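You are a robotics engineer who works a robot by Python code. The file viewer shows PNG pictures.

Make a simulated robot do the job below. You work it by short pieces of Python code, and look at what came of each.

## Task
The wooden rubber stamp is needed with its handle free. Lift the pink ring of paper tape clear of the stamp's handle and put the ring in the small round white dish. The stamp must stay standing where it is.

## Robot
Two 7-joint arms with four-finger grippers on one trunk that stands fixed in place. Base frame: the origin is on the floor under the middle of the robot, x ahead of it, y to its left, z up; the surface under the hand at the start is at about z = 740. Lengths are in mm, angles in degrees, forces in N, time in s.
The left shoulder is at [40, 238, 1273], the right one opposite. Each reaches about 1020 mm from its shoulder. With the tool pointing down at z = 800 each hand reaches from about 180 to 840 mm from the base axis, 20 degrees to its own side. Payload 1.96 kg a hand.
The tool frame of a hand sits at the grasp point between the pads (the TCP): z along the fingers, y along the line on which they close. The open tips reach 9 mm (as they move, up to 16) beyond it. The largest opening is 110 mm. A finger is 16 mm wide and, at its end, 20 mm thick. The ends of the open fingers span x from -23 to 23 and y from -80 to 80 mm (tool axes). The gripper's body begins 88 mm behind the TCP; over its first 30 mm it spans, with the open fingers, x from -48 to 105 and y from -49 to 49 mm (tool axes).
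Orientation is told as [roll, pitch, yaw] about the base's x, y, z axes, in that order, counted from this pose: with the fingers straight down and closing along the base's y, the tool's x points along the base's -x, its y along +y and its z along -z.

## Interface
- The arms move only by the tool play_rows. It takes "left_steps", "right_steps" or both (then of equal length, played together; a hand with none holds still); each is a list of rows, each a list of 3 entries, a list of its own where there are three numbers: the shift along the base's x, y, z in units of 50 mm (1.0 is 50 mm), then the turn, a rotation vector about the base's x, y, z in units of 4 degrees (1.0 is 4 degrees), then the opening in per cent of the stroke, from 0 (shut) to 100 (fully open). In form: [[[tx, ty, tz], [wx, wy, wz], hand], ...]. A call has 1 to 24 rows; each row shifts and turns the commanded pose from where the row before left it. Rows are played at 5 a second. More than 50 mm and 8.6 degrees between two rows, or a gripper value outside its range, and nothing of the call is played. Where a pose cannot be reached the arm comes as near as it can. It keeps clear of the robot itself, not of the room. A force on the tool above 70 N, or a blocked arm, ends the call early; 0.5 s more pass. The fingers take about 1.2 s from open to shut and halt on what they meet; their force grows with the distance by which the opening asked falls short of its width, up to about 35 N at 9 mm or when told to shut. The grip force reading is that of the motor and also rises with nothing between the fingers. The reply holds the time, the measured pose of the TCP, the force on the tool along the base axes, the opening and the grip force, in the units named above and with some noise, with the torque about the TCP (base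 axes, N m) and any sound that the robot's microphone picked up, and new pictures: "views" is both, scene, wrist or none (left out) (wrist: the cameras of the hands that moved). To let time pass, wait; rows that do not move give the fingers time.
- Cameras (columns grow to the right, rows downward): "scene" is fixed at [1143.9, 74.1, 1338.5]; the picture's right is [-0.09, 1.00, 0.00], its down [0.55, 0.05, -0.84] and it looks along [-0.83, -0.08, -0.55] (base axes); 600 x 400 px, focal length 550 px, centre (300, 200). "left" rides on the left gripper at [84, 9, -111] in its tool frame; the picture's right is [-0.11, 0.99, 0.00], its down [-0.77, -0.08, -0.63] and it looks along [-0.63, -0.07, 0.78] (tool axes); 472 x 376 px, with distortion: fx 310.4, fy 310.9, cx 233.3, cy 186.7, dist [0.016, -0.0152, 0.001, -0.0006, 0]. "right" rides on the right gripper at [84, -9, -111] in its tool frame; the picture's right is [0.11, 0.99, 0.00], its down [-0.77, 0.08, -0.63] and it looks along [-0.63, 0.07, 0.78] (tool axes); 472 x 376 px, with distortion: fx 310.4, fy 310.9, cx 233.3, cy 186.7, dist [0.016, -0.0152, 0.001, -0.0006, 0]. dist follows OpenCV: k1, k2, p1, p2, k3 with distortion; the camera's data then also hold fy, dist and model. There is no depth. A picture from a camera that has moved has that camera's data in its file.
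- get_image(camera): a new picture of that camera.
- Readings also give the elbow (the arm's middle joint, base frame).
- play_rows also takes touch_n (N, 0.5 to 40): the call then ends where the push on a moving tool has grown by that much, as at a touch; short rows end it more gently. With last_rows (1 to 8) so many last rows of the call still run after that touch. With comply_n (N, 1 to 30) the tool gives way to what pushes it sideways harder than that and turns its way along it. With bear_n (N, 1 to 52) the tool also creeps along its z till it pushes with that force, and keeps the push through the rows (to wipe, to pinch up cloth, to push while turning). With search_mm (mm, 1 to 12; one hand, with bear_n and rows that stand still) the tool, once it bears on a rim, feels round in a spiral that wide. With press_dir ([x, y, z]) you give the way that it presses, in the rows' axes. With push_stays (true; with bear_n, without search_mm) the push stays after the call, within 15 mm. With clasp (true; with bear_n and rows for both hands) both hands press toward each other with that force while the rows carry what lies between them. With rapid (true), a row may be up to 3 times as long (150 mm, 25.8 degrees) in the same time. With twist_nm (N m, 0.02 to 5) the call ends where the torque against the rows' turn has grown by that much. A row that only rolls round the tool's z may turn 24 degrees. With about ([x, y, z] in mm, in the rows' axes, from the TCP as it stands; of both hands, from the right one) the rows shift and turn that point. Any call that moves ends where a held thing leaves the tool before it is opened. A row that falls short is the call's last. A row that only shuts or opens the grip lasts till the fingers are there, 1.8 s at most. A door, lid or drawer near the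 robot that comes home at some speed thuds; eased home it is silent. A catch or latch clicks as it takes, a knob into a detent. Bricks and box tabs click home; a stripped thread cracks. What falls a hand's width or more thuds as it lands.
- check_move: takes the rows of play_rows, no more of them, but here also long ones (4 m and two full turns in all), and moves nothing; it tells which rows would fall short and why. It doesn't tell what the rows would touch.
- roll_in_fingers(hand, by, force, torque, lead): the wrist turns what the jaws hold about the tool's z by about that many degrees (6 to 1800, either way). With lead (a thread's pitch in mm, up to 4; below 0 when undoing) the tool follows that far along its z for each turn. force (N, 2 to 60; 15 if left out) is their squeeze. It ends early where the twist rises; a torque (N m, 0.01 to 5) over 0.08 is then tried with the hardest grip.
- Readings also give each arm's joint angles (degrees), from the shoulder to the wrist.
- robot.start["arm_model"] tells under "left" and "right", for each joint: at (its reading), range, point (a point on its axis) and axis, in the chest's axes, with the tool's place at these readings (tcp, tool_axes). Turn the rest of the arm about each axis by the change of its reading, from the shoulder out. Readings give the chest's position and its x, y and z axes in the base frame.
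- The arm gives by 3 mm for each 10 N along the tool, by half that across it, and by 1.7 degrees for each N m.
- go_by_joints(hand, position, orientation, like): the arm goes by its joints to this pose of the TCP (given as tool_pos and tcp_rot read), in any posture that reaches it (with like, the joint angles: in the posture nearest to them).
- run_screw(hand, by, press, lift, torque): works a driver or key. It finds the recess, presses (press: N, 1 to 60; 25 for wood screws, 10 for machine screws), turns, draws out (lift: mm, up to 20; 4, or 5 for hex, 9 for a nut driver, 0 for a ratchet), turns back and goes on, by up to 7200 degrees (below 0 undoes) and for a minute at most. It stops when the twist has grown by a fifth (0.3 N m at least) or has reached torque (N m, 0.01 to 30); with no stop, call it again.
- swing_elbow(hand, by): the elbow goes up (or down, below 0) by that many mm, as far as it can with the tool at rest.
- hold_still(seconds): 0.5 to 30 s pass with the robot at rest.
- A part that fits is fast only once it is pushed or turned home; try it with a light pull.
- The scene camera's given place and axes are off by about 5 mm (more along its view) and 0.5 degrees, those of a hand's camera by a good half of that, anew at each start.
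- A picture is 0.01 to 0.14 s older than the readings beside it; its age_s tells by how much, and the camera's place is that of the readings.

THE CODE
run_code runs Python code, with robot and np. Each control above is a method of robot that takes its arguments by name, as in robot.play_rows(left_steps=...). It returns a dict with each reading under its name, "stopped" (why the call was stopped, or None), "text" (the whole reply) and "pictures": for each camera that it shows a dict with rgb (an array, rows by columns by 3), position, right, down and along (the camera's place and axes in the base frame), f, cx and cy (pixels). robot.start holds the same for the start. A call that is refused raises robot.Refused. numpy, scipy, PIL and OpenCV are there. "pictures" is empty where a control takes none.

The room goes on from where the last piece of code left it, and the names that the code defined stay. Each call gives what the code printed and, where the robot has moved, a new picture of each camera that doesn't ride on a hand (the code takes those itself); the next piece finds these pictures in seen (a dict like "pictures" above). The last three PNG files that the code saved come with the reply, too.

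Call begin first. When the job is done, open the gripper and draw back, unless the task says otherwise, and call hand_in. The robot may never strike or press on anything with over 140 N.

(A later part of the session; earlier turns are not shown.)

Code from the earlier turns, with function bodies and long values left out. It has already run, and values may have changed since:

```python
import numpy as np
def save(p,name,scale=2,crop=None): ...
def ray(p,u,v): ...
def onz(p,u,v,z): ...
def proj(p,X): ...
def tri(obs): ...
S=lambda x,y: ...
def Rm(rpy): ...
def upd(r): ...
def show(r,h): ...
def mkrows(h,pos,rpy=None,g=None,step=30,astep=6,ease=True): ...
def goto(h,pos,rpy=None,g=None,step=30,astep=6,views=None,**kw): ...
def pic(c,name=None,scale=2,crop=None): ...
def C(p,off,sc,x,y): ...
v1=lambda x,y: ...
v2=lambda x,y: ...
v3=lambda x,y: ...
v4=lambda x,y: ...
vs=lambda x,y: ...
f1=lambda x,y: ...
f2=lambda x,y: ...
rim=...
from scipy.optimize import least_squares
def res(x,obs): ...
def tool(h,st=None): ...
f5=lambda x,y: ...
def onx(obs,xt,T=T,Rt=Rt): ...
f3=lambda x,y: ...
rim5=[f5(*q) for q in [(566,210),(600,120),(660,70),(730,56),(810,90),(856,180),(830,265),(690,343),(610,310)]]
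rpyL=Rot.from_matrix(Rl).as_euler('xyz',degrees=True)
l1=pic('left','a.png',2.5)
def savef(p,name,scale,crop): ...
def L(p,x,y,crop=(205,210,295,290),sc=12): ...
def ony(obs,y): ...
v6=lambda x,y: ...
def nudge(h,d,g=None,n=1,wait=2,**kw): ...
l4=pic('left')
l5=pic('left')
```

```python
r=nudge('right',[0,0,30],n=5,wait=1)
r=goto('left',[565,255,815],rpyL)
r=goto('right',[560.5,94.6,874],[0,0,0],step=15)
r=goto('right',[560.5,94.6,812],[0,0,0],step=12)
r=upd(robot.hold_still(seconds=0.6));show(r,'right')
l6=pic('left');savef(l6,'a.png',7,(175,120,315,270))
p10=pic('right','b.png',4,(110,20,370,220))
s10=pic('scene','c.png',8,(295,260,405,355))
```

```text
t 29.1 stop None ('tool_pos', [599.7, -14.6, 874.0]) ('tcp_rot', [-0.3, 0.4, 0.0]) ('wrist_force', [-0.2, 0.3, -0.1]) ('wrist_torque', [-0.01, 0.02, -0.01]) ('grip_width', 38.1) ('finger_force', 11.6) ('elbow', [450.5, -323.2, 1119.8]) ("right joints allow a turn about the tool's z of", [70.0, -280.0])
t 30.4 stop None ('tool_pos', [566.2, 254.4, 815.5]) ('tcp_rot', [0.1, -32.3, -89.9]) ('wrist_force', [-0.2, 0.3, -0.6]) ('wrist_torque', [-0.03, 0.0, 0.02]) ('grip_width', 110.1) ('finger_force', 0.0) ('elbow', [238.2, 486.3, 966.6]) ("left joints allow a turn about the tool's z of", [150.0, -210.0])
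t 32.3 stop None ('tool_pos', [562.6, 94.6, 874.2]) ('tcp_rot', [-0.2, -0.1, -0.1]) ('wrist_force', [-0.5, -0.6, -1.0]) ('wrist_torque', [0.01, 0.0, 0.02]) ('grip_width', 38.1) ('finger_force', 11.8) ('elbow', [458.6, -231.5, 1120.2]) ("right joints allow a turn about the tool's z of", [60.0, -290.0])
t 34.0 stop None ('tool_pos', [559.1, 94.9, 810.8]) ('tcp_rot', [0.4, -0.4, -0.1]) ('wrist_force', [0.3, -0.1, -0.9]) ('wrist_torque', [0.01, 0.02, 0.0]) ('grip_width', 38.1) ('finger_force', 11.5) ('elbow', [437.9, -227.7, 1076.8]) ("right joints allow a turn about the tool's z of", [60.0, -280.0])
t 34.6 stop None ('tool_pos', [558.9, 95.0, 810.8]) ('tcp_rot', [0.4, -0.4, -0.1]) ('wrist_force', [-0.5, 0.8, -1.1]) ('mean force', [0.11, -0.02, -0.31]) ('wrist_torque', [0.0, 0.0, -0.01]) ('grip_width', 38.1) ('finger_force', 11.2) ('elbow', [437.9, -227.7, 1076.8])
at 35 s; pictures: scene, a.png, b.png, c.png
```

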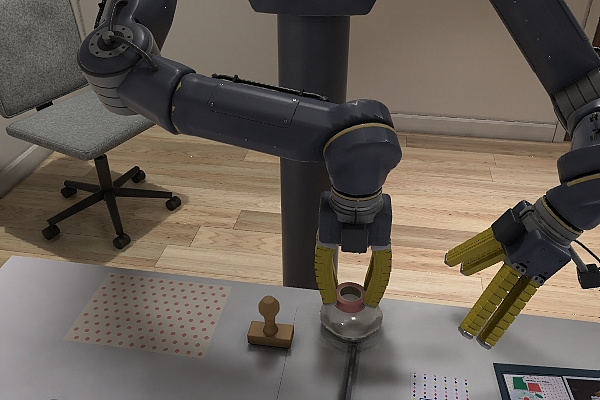

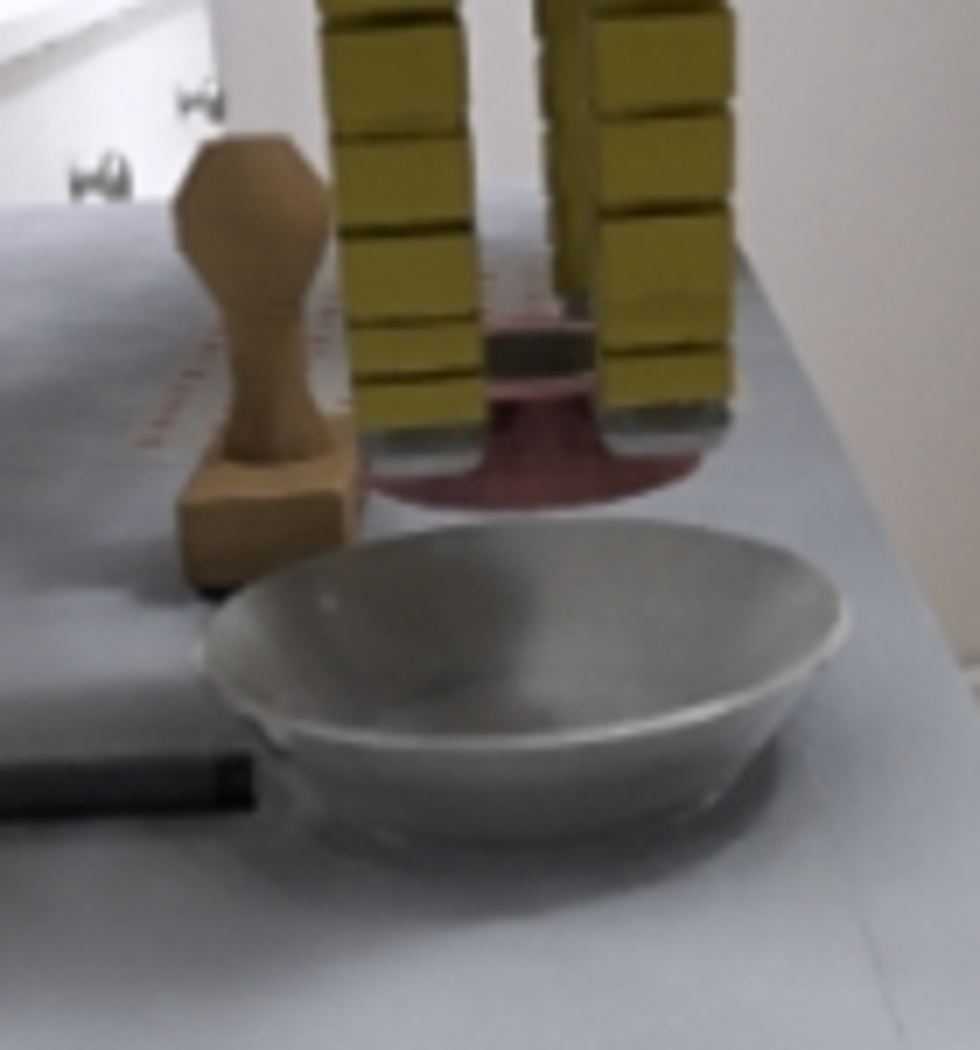

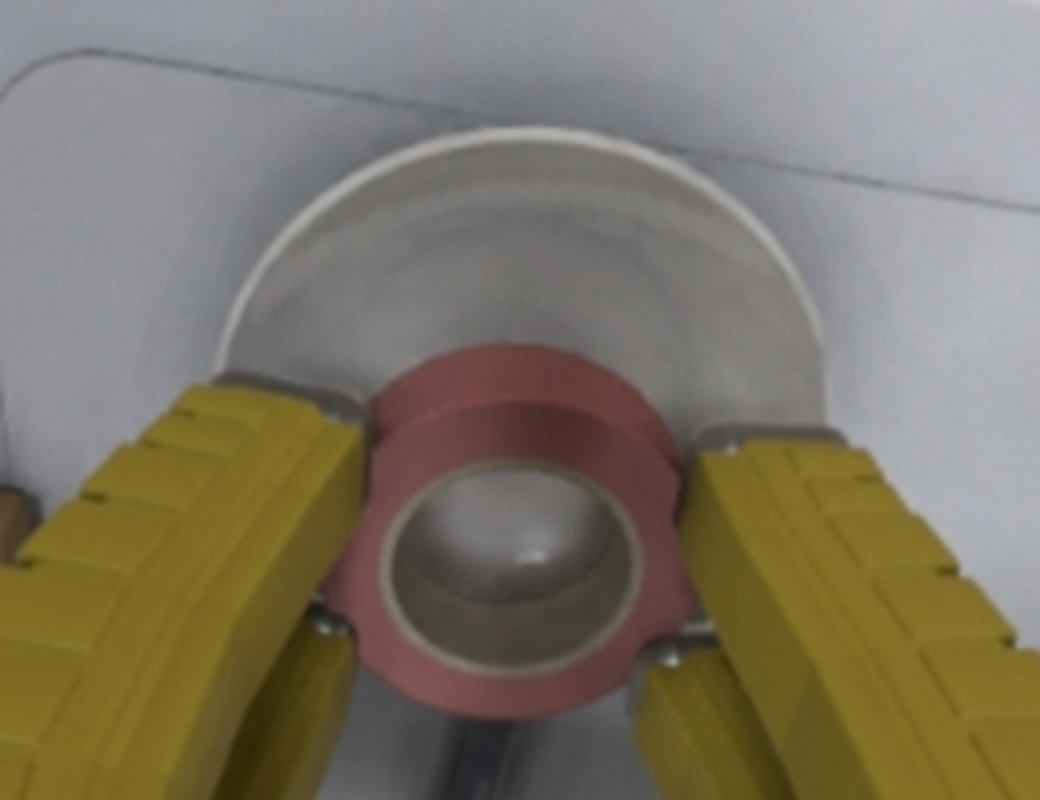

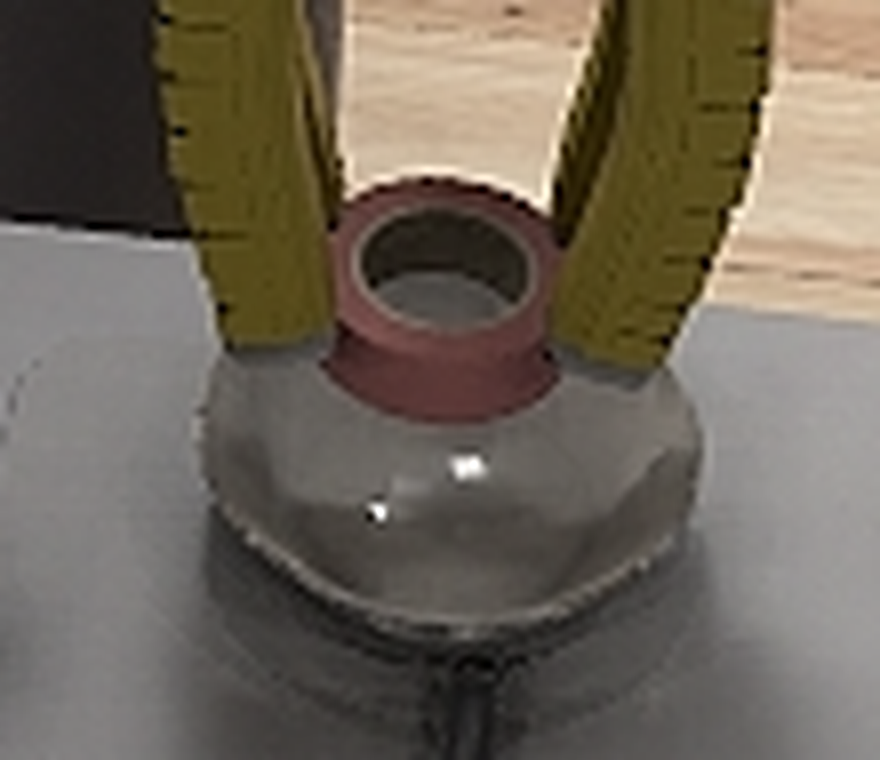

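```python
L6=lambda x,y:L(l6,x,y,(175,120,315,270),7)
rimL=[L6(*q) for q in [(197,655),(250,715),(350,740),(470,748),(620,738),(760,695),(852,620),(780,545),(600,517),(400,535),(260,580)]]
fl1=lambda x,y:C(l1,(0,0),2.5,x,y)
rimL+= [fl1(*q) for q in [(380,232),(420,180),(495,161),(570,180),(612,232),(580,283),(500,304),(420,285)]]
s=least_squares(res,[570,96,765,45],args=(rimL,));print('dish (left cam)',s.x,np.round(s.fun,1))
print('near tips',ony(L6(420,476),95+34),ony(L6(665,455),95+34))
print('edges',[np.round(ony(L6(*q),95+36),1) for q in [(358,440),(487,440),(602,425),(732,420)]])
print('ring bottom near',ony(L6(535,511),95+24),'top near',ony(L6(540,398),95+24))
v10=lambda x,y:C(p10,(110,20),4,x,y)
rim10=[v10(*q) for q in [(215,370),(265,255),(380,163),(530,124),(680,158),(790,262),(828,390)]]
s=least_squares(res,[570,96,765,45],args=(rim+rim5+rim10,));print('dish (right cam)',s.x,np.round(s.fun,1))
print([np.round(onz(*o,s.x[2]),1) for o in rim10])
print('ring',onz(*v10(511,567),818.5-(834.5-810.8)))
```

```text
dish (left cam) [563.34218457 100.59459938 762.48268006  45.45645215] [-0.6  0.2 -0.2 -0.2  0.6 -0.6  0.1  0.4  0.2 -0.3 -0.2 -0.4 -0.6  1.
  0.2  0.1  0.   0.4 -0.2]
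near tips [575.88522168 129.         792.05217062] [545.75455819 129.         792.25413968]
edges [array([582.9, 131. , 797.7]), array([567.5, 131. , 796.5]), array([553.5, 131. , 797.2]), array([537.6, 131. , 796.6])]
ring bottom near [561.5975972 119.        783.3414089] top near [560.05427992 119.         798.08780727]
dish (right cam) [565.05540703  99.22745811 759.32390519  45.45068064] [ 0.   0.5  0.1  0.2  0.4  0.4 -1.  -0.6  0.3 -0.7 -0.3  0.4 -0.4  0.
  0.2  1.1  0.2  0.1 -0.1  0.4 -0.1  0.3 -0.  -1.  -0.1 -0.5  1.1  0.3
 -0.3 -0.5 -0.7  0.1  0.5  0.1 -0.1]
[array([557.4,  54.7, 759.3]), array([539.9,  62. , 759.3]), array([526.4,  76.7, 759.3]), array([519.7,  95.1, 759.3]), array([521.8, 114.7, 759.3]), array([533.6, 132.1, 759.3]), array([551.4, 142.4, 759.3])]
ring [562.29310264  97.01866046 794.8       ]
at 35 s; pictures: none, as the robot has not moved
```

```python
r=nudge('right',[2.7,2.0,-6],n=2,wait=1)
r=nudge('right',[0,0,-18],n=9,wait=2,touch_n=2.0)
l7=pic('left');savef(l7,'a.png',7,(175,120,315,270))
p11=pic('right','b.png',4,(110,40,370,240))
s11=pic('scene','c.png',8,(295,260,405,355))
```

```text
t 35.3 stop None ('tool_pos', [561.7, 96.0, 804.8]) ('tcp_rot', [0.3, -0.4, -0.1]) ('wrist_force', [-0.2, 0.6, -0.8]) ('wrist_torque', [0.02, -0.01, -0.04]) ('grip_width', 38.1) ('finger_force', 11.3) ('elbow', [434.3, -225.4, 1072.0]) ("right joints allow a turn about the tool's z of", [70.0, -270.0])
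t 37.7 stop None ('tool_pos', [561.8, 96.2, 787.3]) ('tcp_rot', [0.4, -0.4, -0.1]) ('wrist_force', [0.3, 0.4, -0.5]) ('mean force', [0.11, 0.0, -0.68]) ('wrist_torque', [0.0, -0.01, -0.01]) ('grip_width', 38.1) ('finger_force', 11.4) ('elbow', [428.4, -222.2, 1065.4]) ("right joints allow a turn about the tool's z of", [70.0, -270.0])
at 38 s; pictures: scene, a.png, b.png, c.png
```

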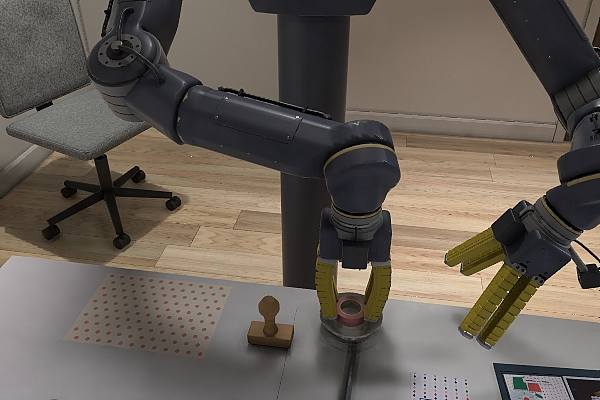

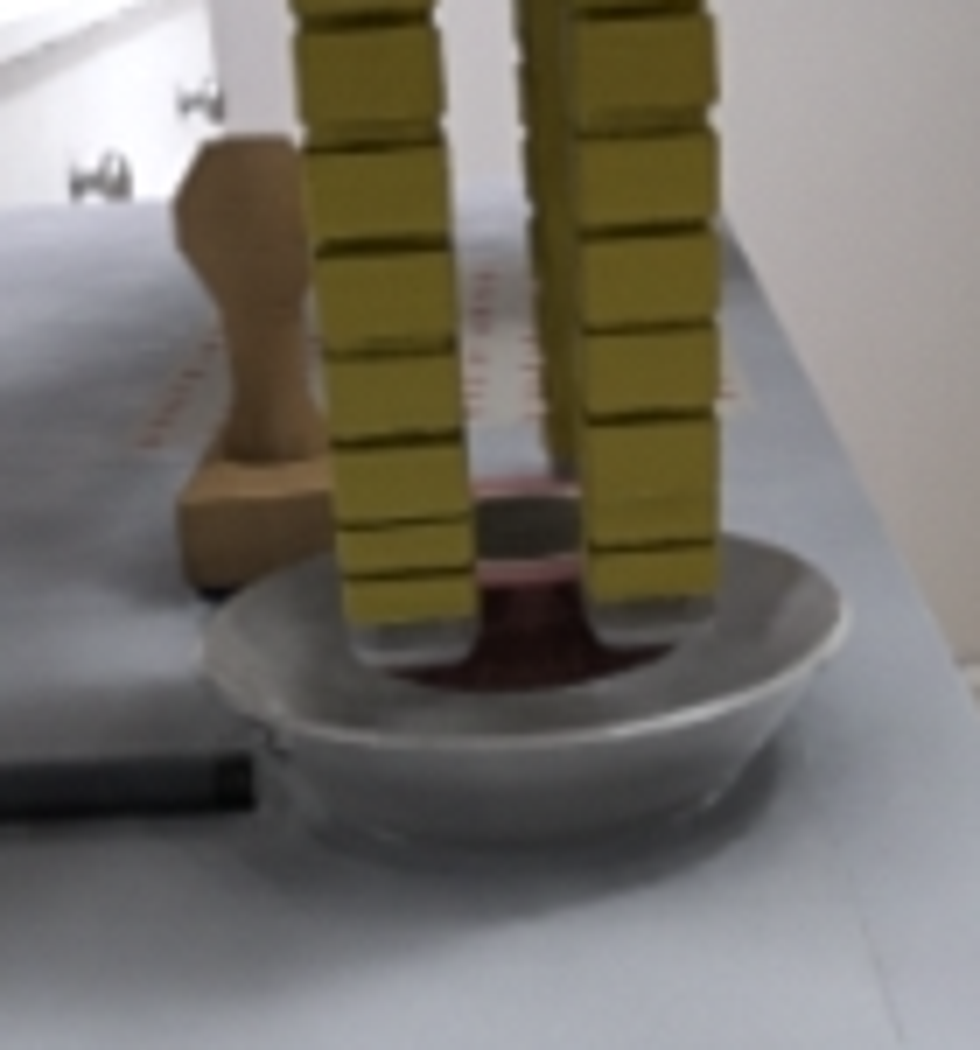

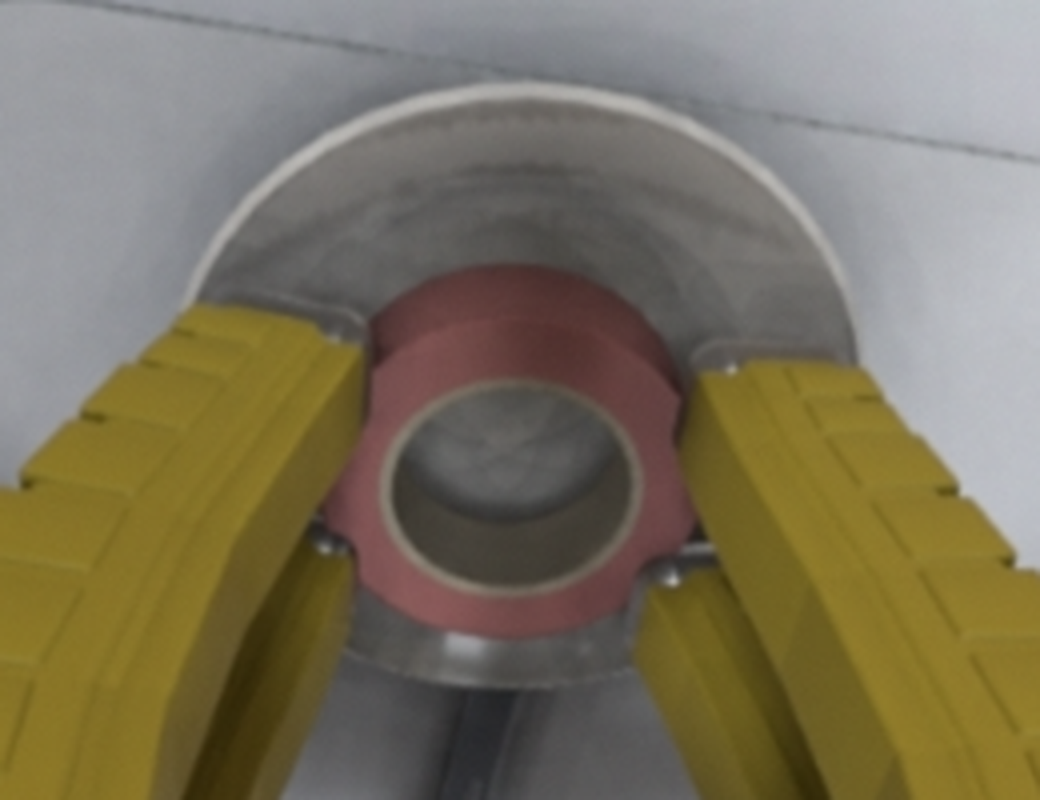

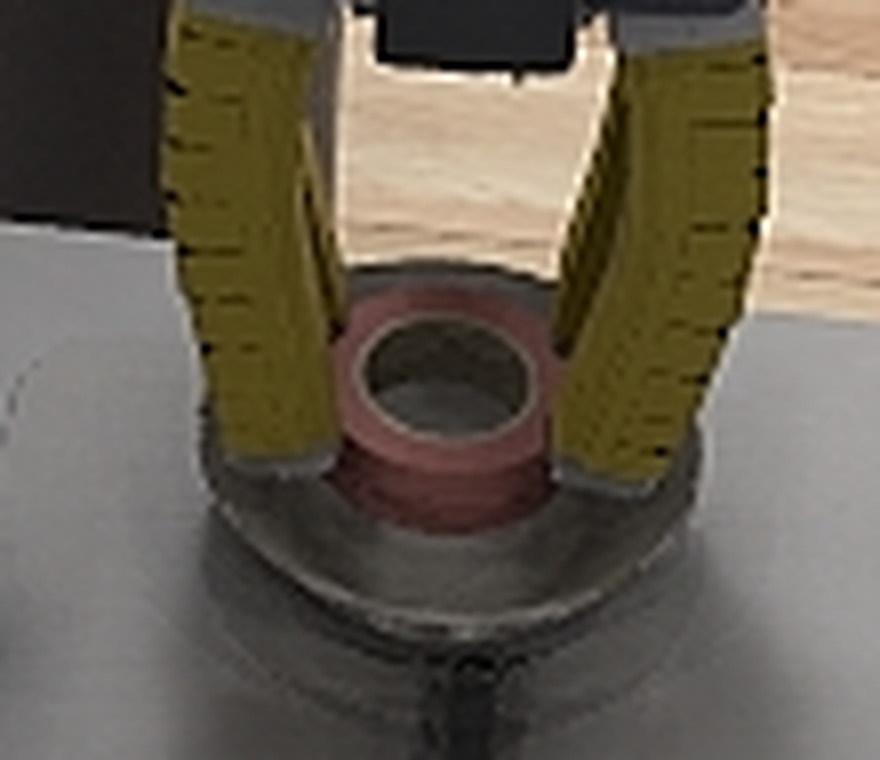

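```python
r=nudge('right',[0,0.5,-9],n=14,wait=2,touch_n=1.5)
print(r['text'][:600])
l8=pic('left');savef(l8,'a.png',7,(175,120,315,270))
p12=pic('right','b.png',4,(110,40,370,240))
s12=pic('scene','c.png',8,(295,260,405,355))
```

```text
t 41.1 stop None ('tool_pos', [563.0, 96.0, 780.2]) ('tcp_rot', [0.4, -0.4, -0.1]) ('wrist_force', [-0.5, 0.5, 0.8]) ('mean force', [0.15, 0.6, -0.23]) ('wrist_torque', [-0.01, -0.03, 0.01]) ('grip_width', 38.1) ('finger_force', 12.1) ('elbow', [427.5, -221.5, 1059.5]) ("right joints allow a turn about the tool's z of", [70.0, -270.0])
t: 41.1
left_tool_pos: [566.5, 254.3, 815.5]
left_tcp_rot: [0.0, -32.1, -90.0]
left_wrist_force: [0.4, -0.5, -0.4]
left_mean force: [0.39, -0.03, 0.01]
left_wrist_torque: [-0.03, 0.01, 0.03]
left_grip_width: 110.1
left_finger_force: 0.2
left_joint angles: [28.7, 36.1, -27.5, 90.6, 106.9, -106.4, -31.0]
left_elbow: [242.6, 486.0, 964.7]
right_tool_pos: [563.0, 96.0, 780.2]
right_tcp_rot: [0.4, -0.4, -0.1]
right_wrist_force: [-0.5, 0.5, 0.8]
right_mean force: [0.15, 0.6, -0.23]
right_wrist_torque: [-0.01, -0.03, 0.01]
right_grip_width: 38.1
right_finger_force: 12.1
right_joint angles: [60.7, 1.9
at 41 s; pictures: scene, a.png, b.png, c.png
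```

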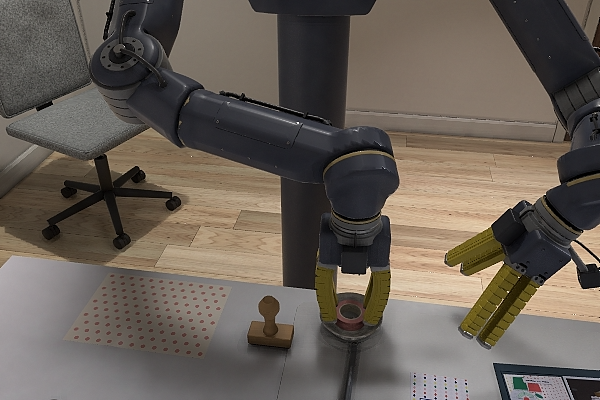

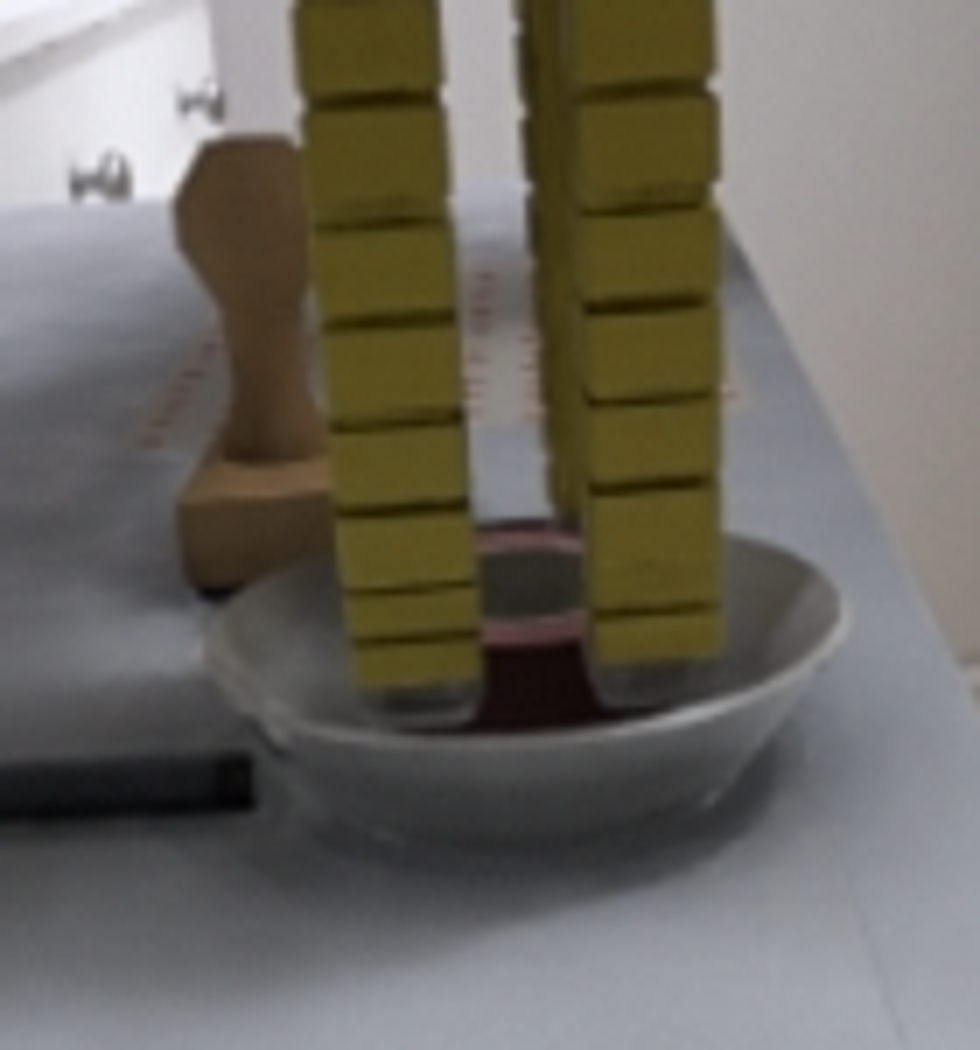

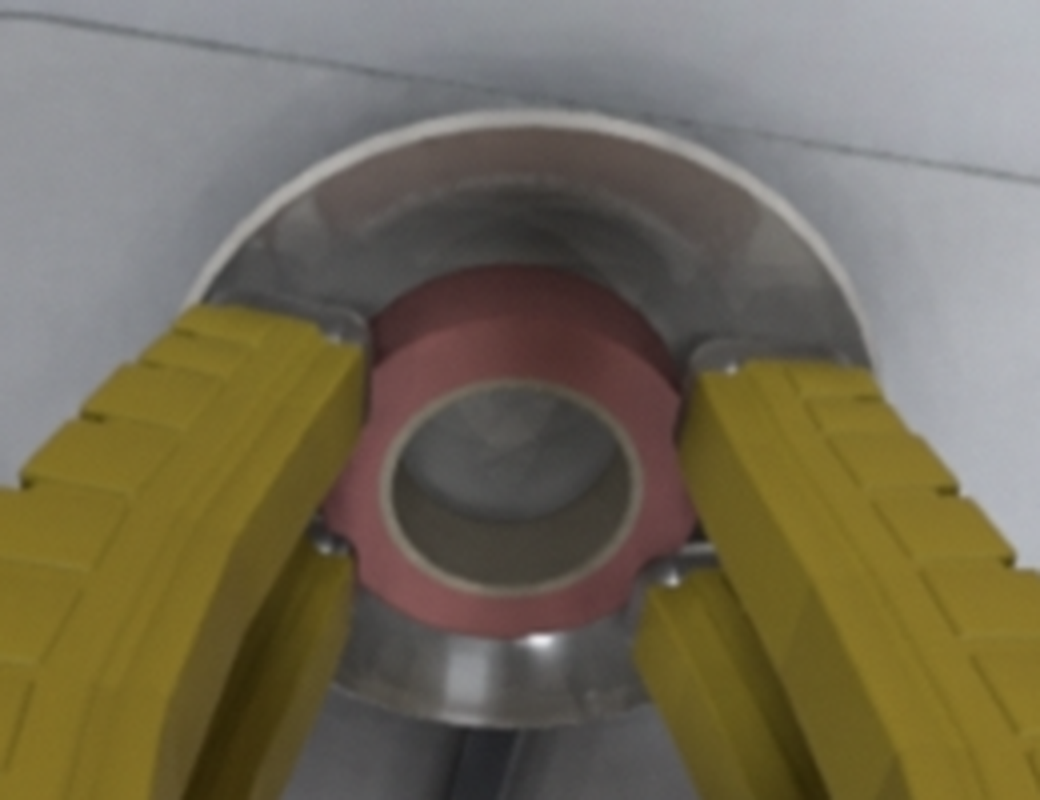

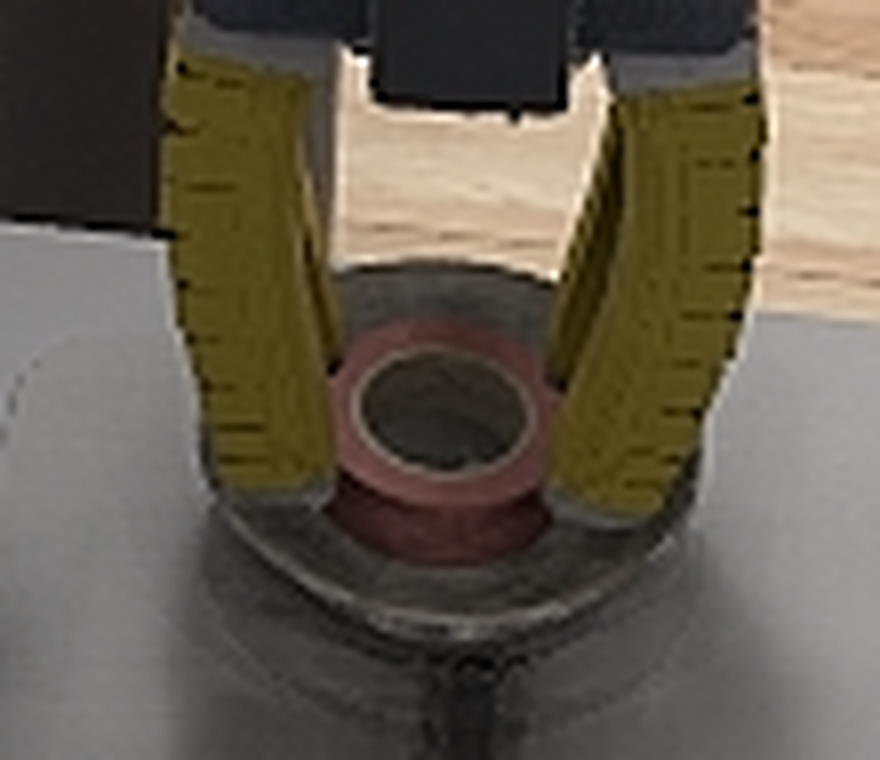

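```python
r=nudge('right',[0,1.2,0.8],n=1,wait=1)
r=nudge('right',[0,0,0],g=37.5,wait=4)
print([l for l in r['text'].splitlines() if 'left_' not in l and 'right_' not in l])
l9=pic('left');savef(l9,'a.png',7,(175,120,315,270))
p13=pic('right','b.png',4,(110,40,370,240))
s13=pic('scene','c.png',8,(295,260,405,355))
```

```text
t 41.9 stop None ('tool_pos', [561.1, 96.8, 779.4]) ('tcp_rot', [0.4, 0.2, -0.1]) ('wrist_force', [-0.8, -0.6, -0.3]) ('wrist_torque', [-0.01, 0.01, 0.02]) ('grip_width', 38.1) ('finger_force', 11.8) ('elbow', [427.5, -218.8, 1057.4]) ("right joints allow a turn about the tool's z of", [70.0, -270.0])
t 43.5 stop None ('tool_pos', [561.3, 96.8, 779.3]) ('tcp_rot', [0.4, 0.2, -0.1]) ('wrist_force', [-0.5, 0.5, -0.4]) ('mean force', [0.11, -0.17, 0.1]) ('wrist_torque', [-0.01, 0.0, 0.0]) ('grip_width', 41.9) ('finger_force', 3.7) ('elbow', [427.5, -218.8, 1057.4]) ("right joints allow a turn about the tool's z of", [70.0, -270.0])
['t: 43.5', "right joints allow a turn about the tool's z of: [70.0, -270.0]", 'chest position: [-0.1, -0.7, 1273.6]', 'chest axes: [[1.0, 0.0, 0.0], [0.0, 1.0, 0.0], [0.0, 0.0, 1.0]]']
at 44 s; pictures: scene, a.png, b.png, c.png
```

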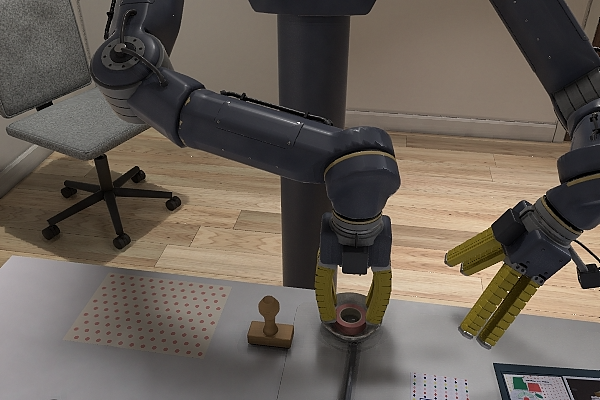

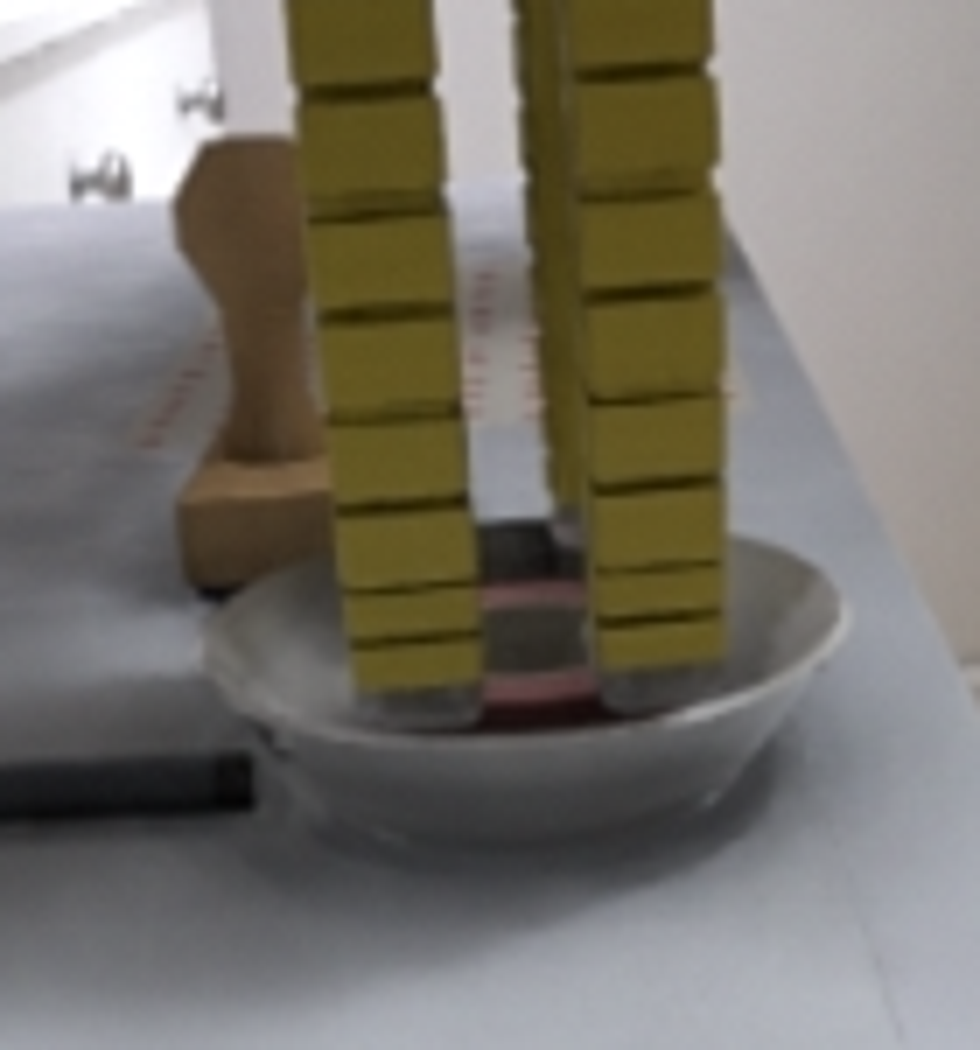

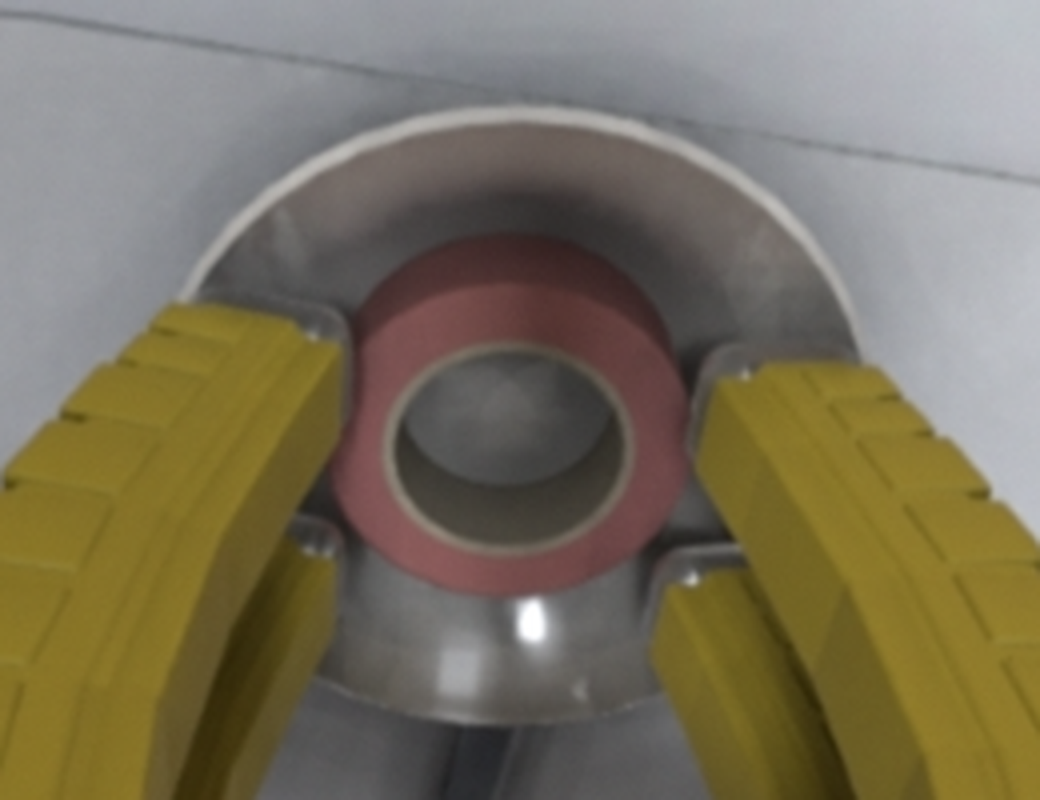

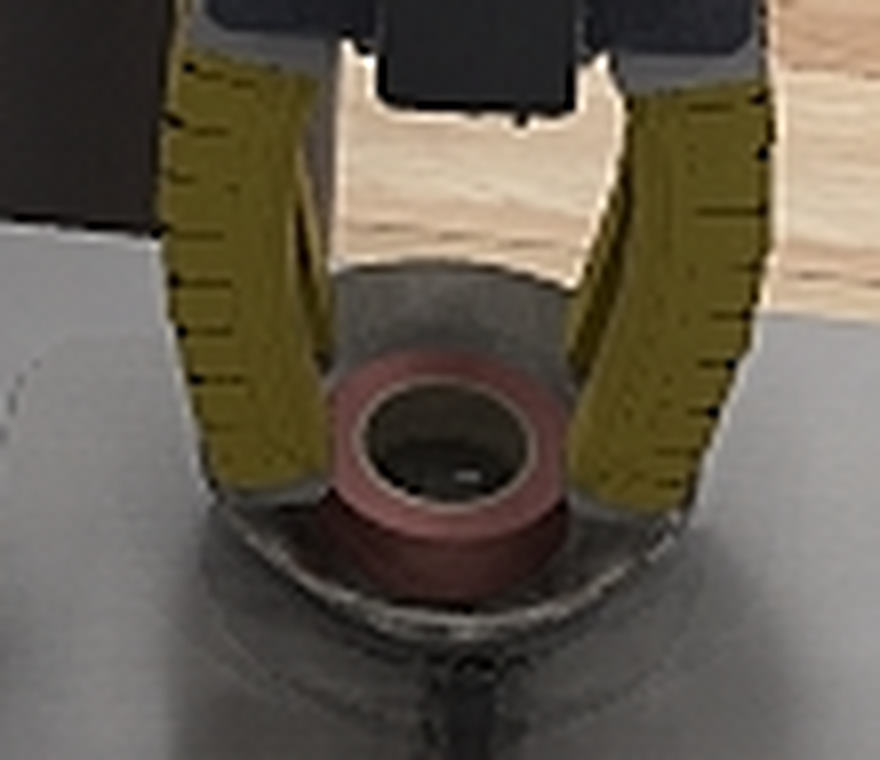

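```python
r=nudge('right',[0,0,20],n=5,wait=0)
r=nudge('right',[0,0,90],n=5,wait=0)
r=goto('left',[560,300,950],rpyL)
r=goto('right',[555,-18,920],[0,0,0],g=100)
r=upd(robot.hold_still(seconds=1.5))
p14=pic('right','b.png',2.5)
r=goto('right',[560,-200,990],[0,0,0])
r=upd(robot.hold_still(seconds=1.0))
s14=pic('scene','c.png',5,(200,250,420,400))
savef(pic('left'),'a.png',3,(100,20,380,260))
```

```text
t 44.9 stop None ('tool_pos', [561.2, 97.0, 799.6]) ('tcp_rot', [0.4, 0.2, -0.1]) ('wrist_force', [-0.5, 0.0, 0.3]) ('wrist_torque', [0.01, -0.01, 0.0]) ('grip_width', 41.9) ('finger_force', 3.0) ('elbow', [435.1, -220.5, 1069.8]) ("right joints allow a turn about the tool's z of", [70.0, -270.0])
t 46.4 stop None ('tool_pos', [562.6, 96.8, 889.7]) ('tcp_rot', [0.4, 0.1, -0.1]) ('wrist_force', [0.0, 0.1, 0.4]) ('wrist_torque', [0.03, 0.0, 0.02]) ('grip_width', 41.9) ('finger_force', 3.9) ('elbow', [458.3, -236.7, 1123.4]) ("right joints allow a turn about the tool's z of", [60.0, -300.0])
t 47.7 stop None ('tool_pos', [559.2, 300.1, 951.2]) ('tcp_rot', [0.1, -32.1, -89.8]) ('wrist_force', [0.1, 0.4, -0.1]) ('wrist_torque', [0.02, -0.02, 0.01]) ('grip_width', 110.1) ('finger_force', 0.0) ('elbow', [255.4, 551.7, 1041.9]) ("left joints allow a turn about the tool's z of", [180.0, -210.0])
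t 49.0 stop None ('tool_pos', [554.3, -17.2, 920.3]) ('tcp_rot', [0.2, -0.5, 0.3]) ('wrist_force', [-0.1, 0.1, 0.4]) ('wrist_torque', [-0.02, 0.02, -0.03]) ('grip_width', 110.2) ('finger_force', 0.1) ('elbow', [451.0, -348.2, 1151.0]) ("right joints allow a turn about the tool's z of", [60.0, -310.0])
t 52.4 stop None ('tool_pos', [559.6, -199.5, 991.9]) ('tcp_rot', [0.1, 0.2, 0.0]) ('wrist_force', [0.4, 0.0, -0.2]) ('wrist_torque', [-0.02, 0.01, 0.0]) ('grip_width', 110.2) ('finger_force', 0.0) ('elbow', [389.6, -500.1, 1199.2]) ("right joints allow a turn about the tool's z of", [80.0, -300.0])
at 53 s; pictures: scene, b.png, c.png, a.png
```

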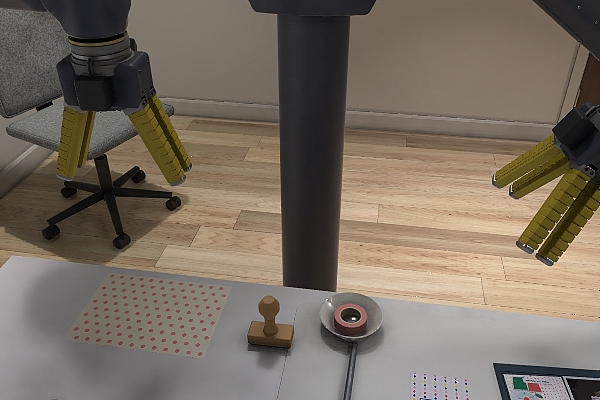

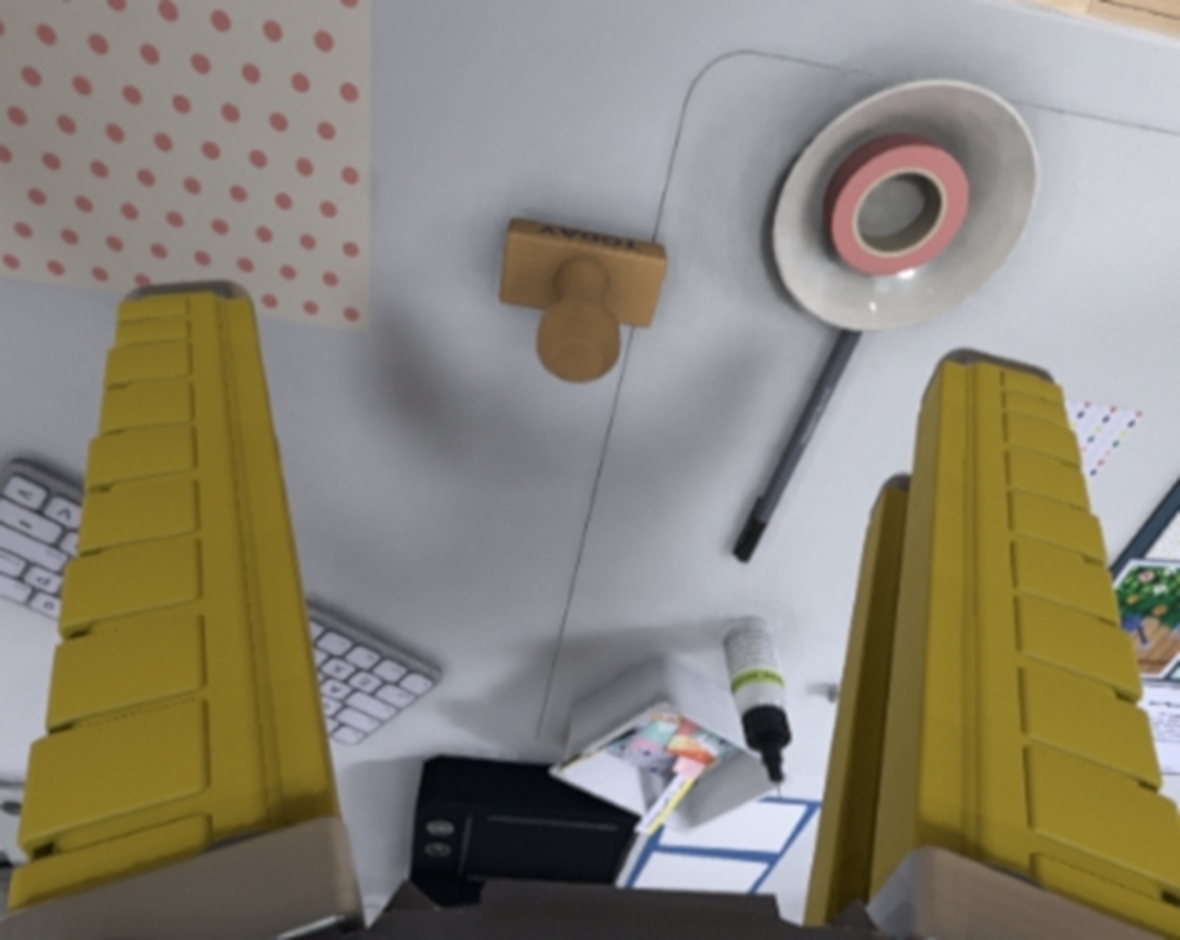

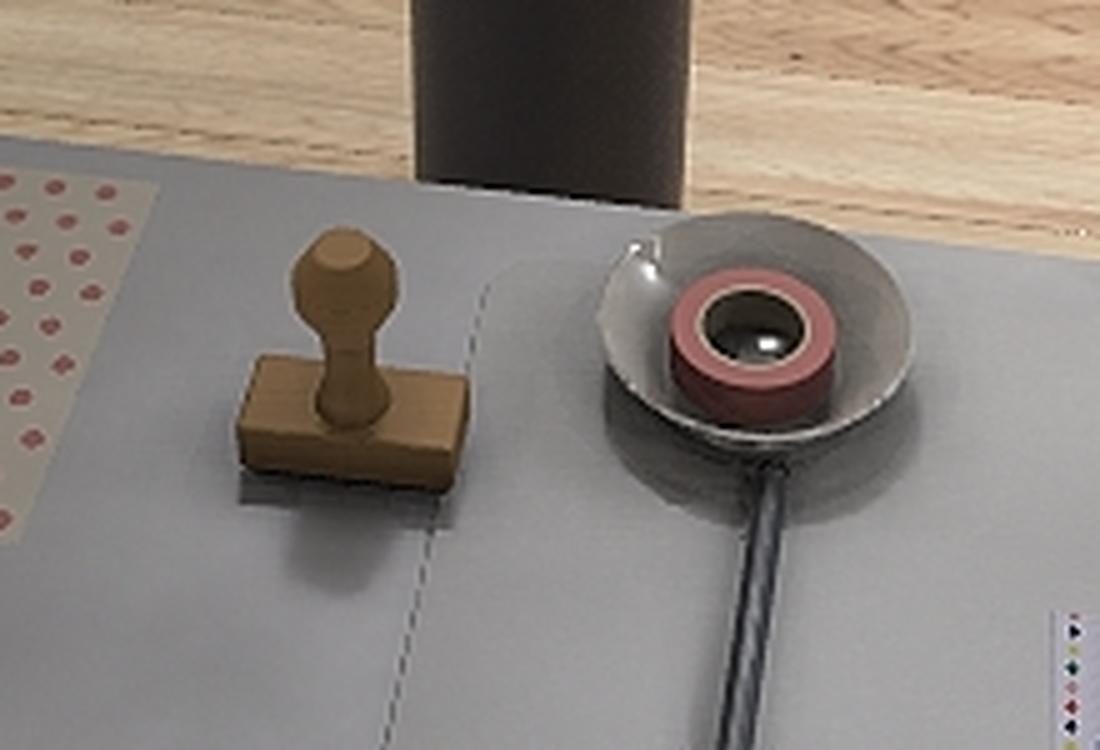

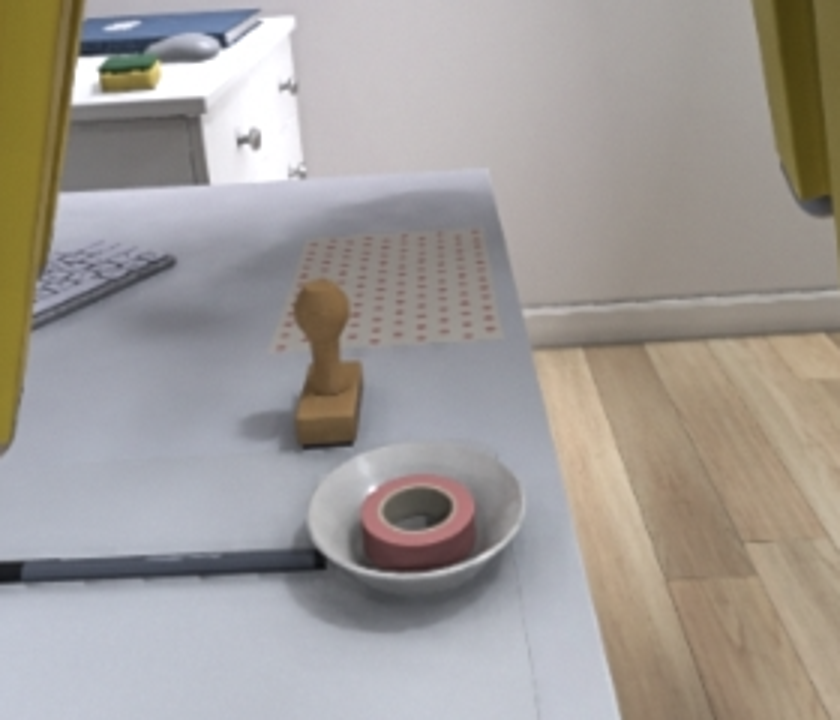

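Request:
hand_in()

```text
Handed in.
```

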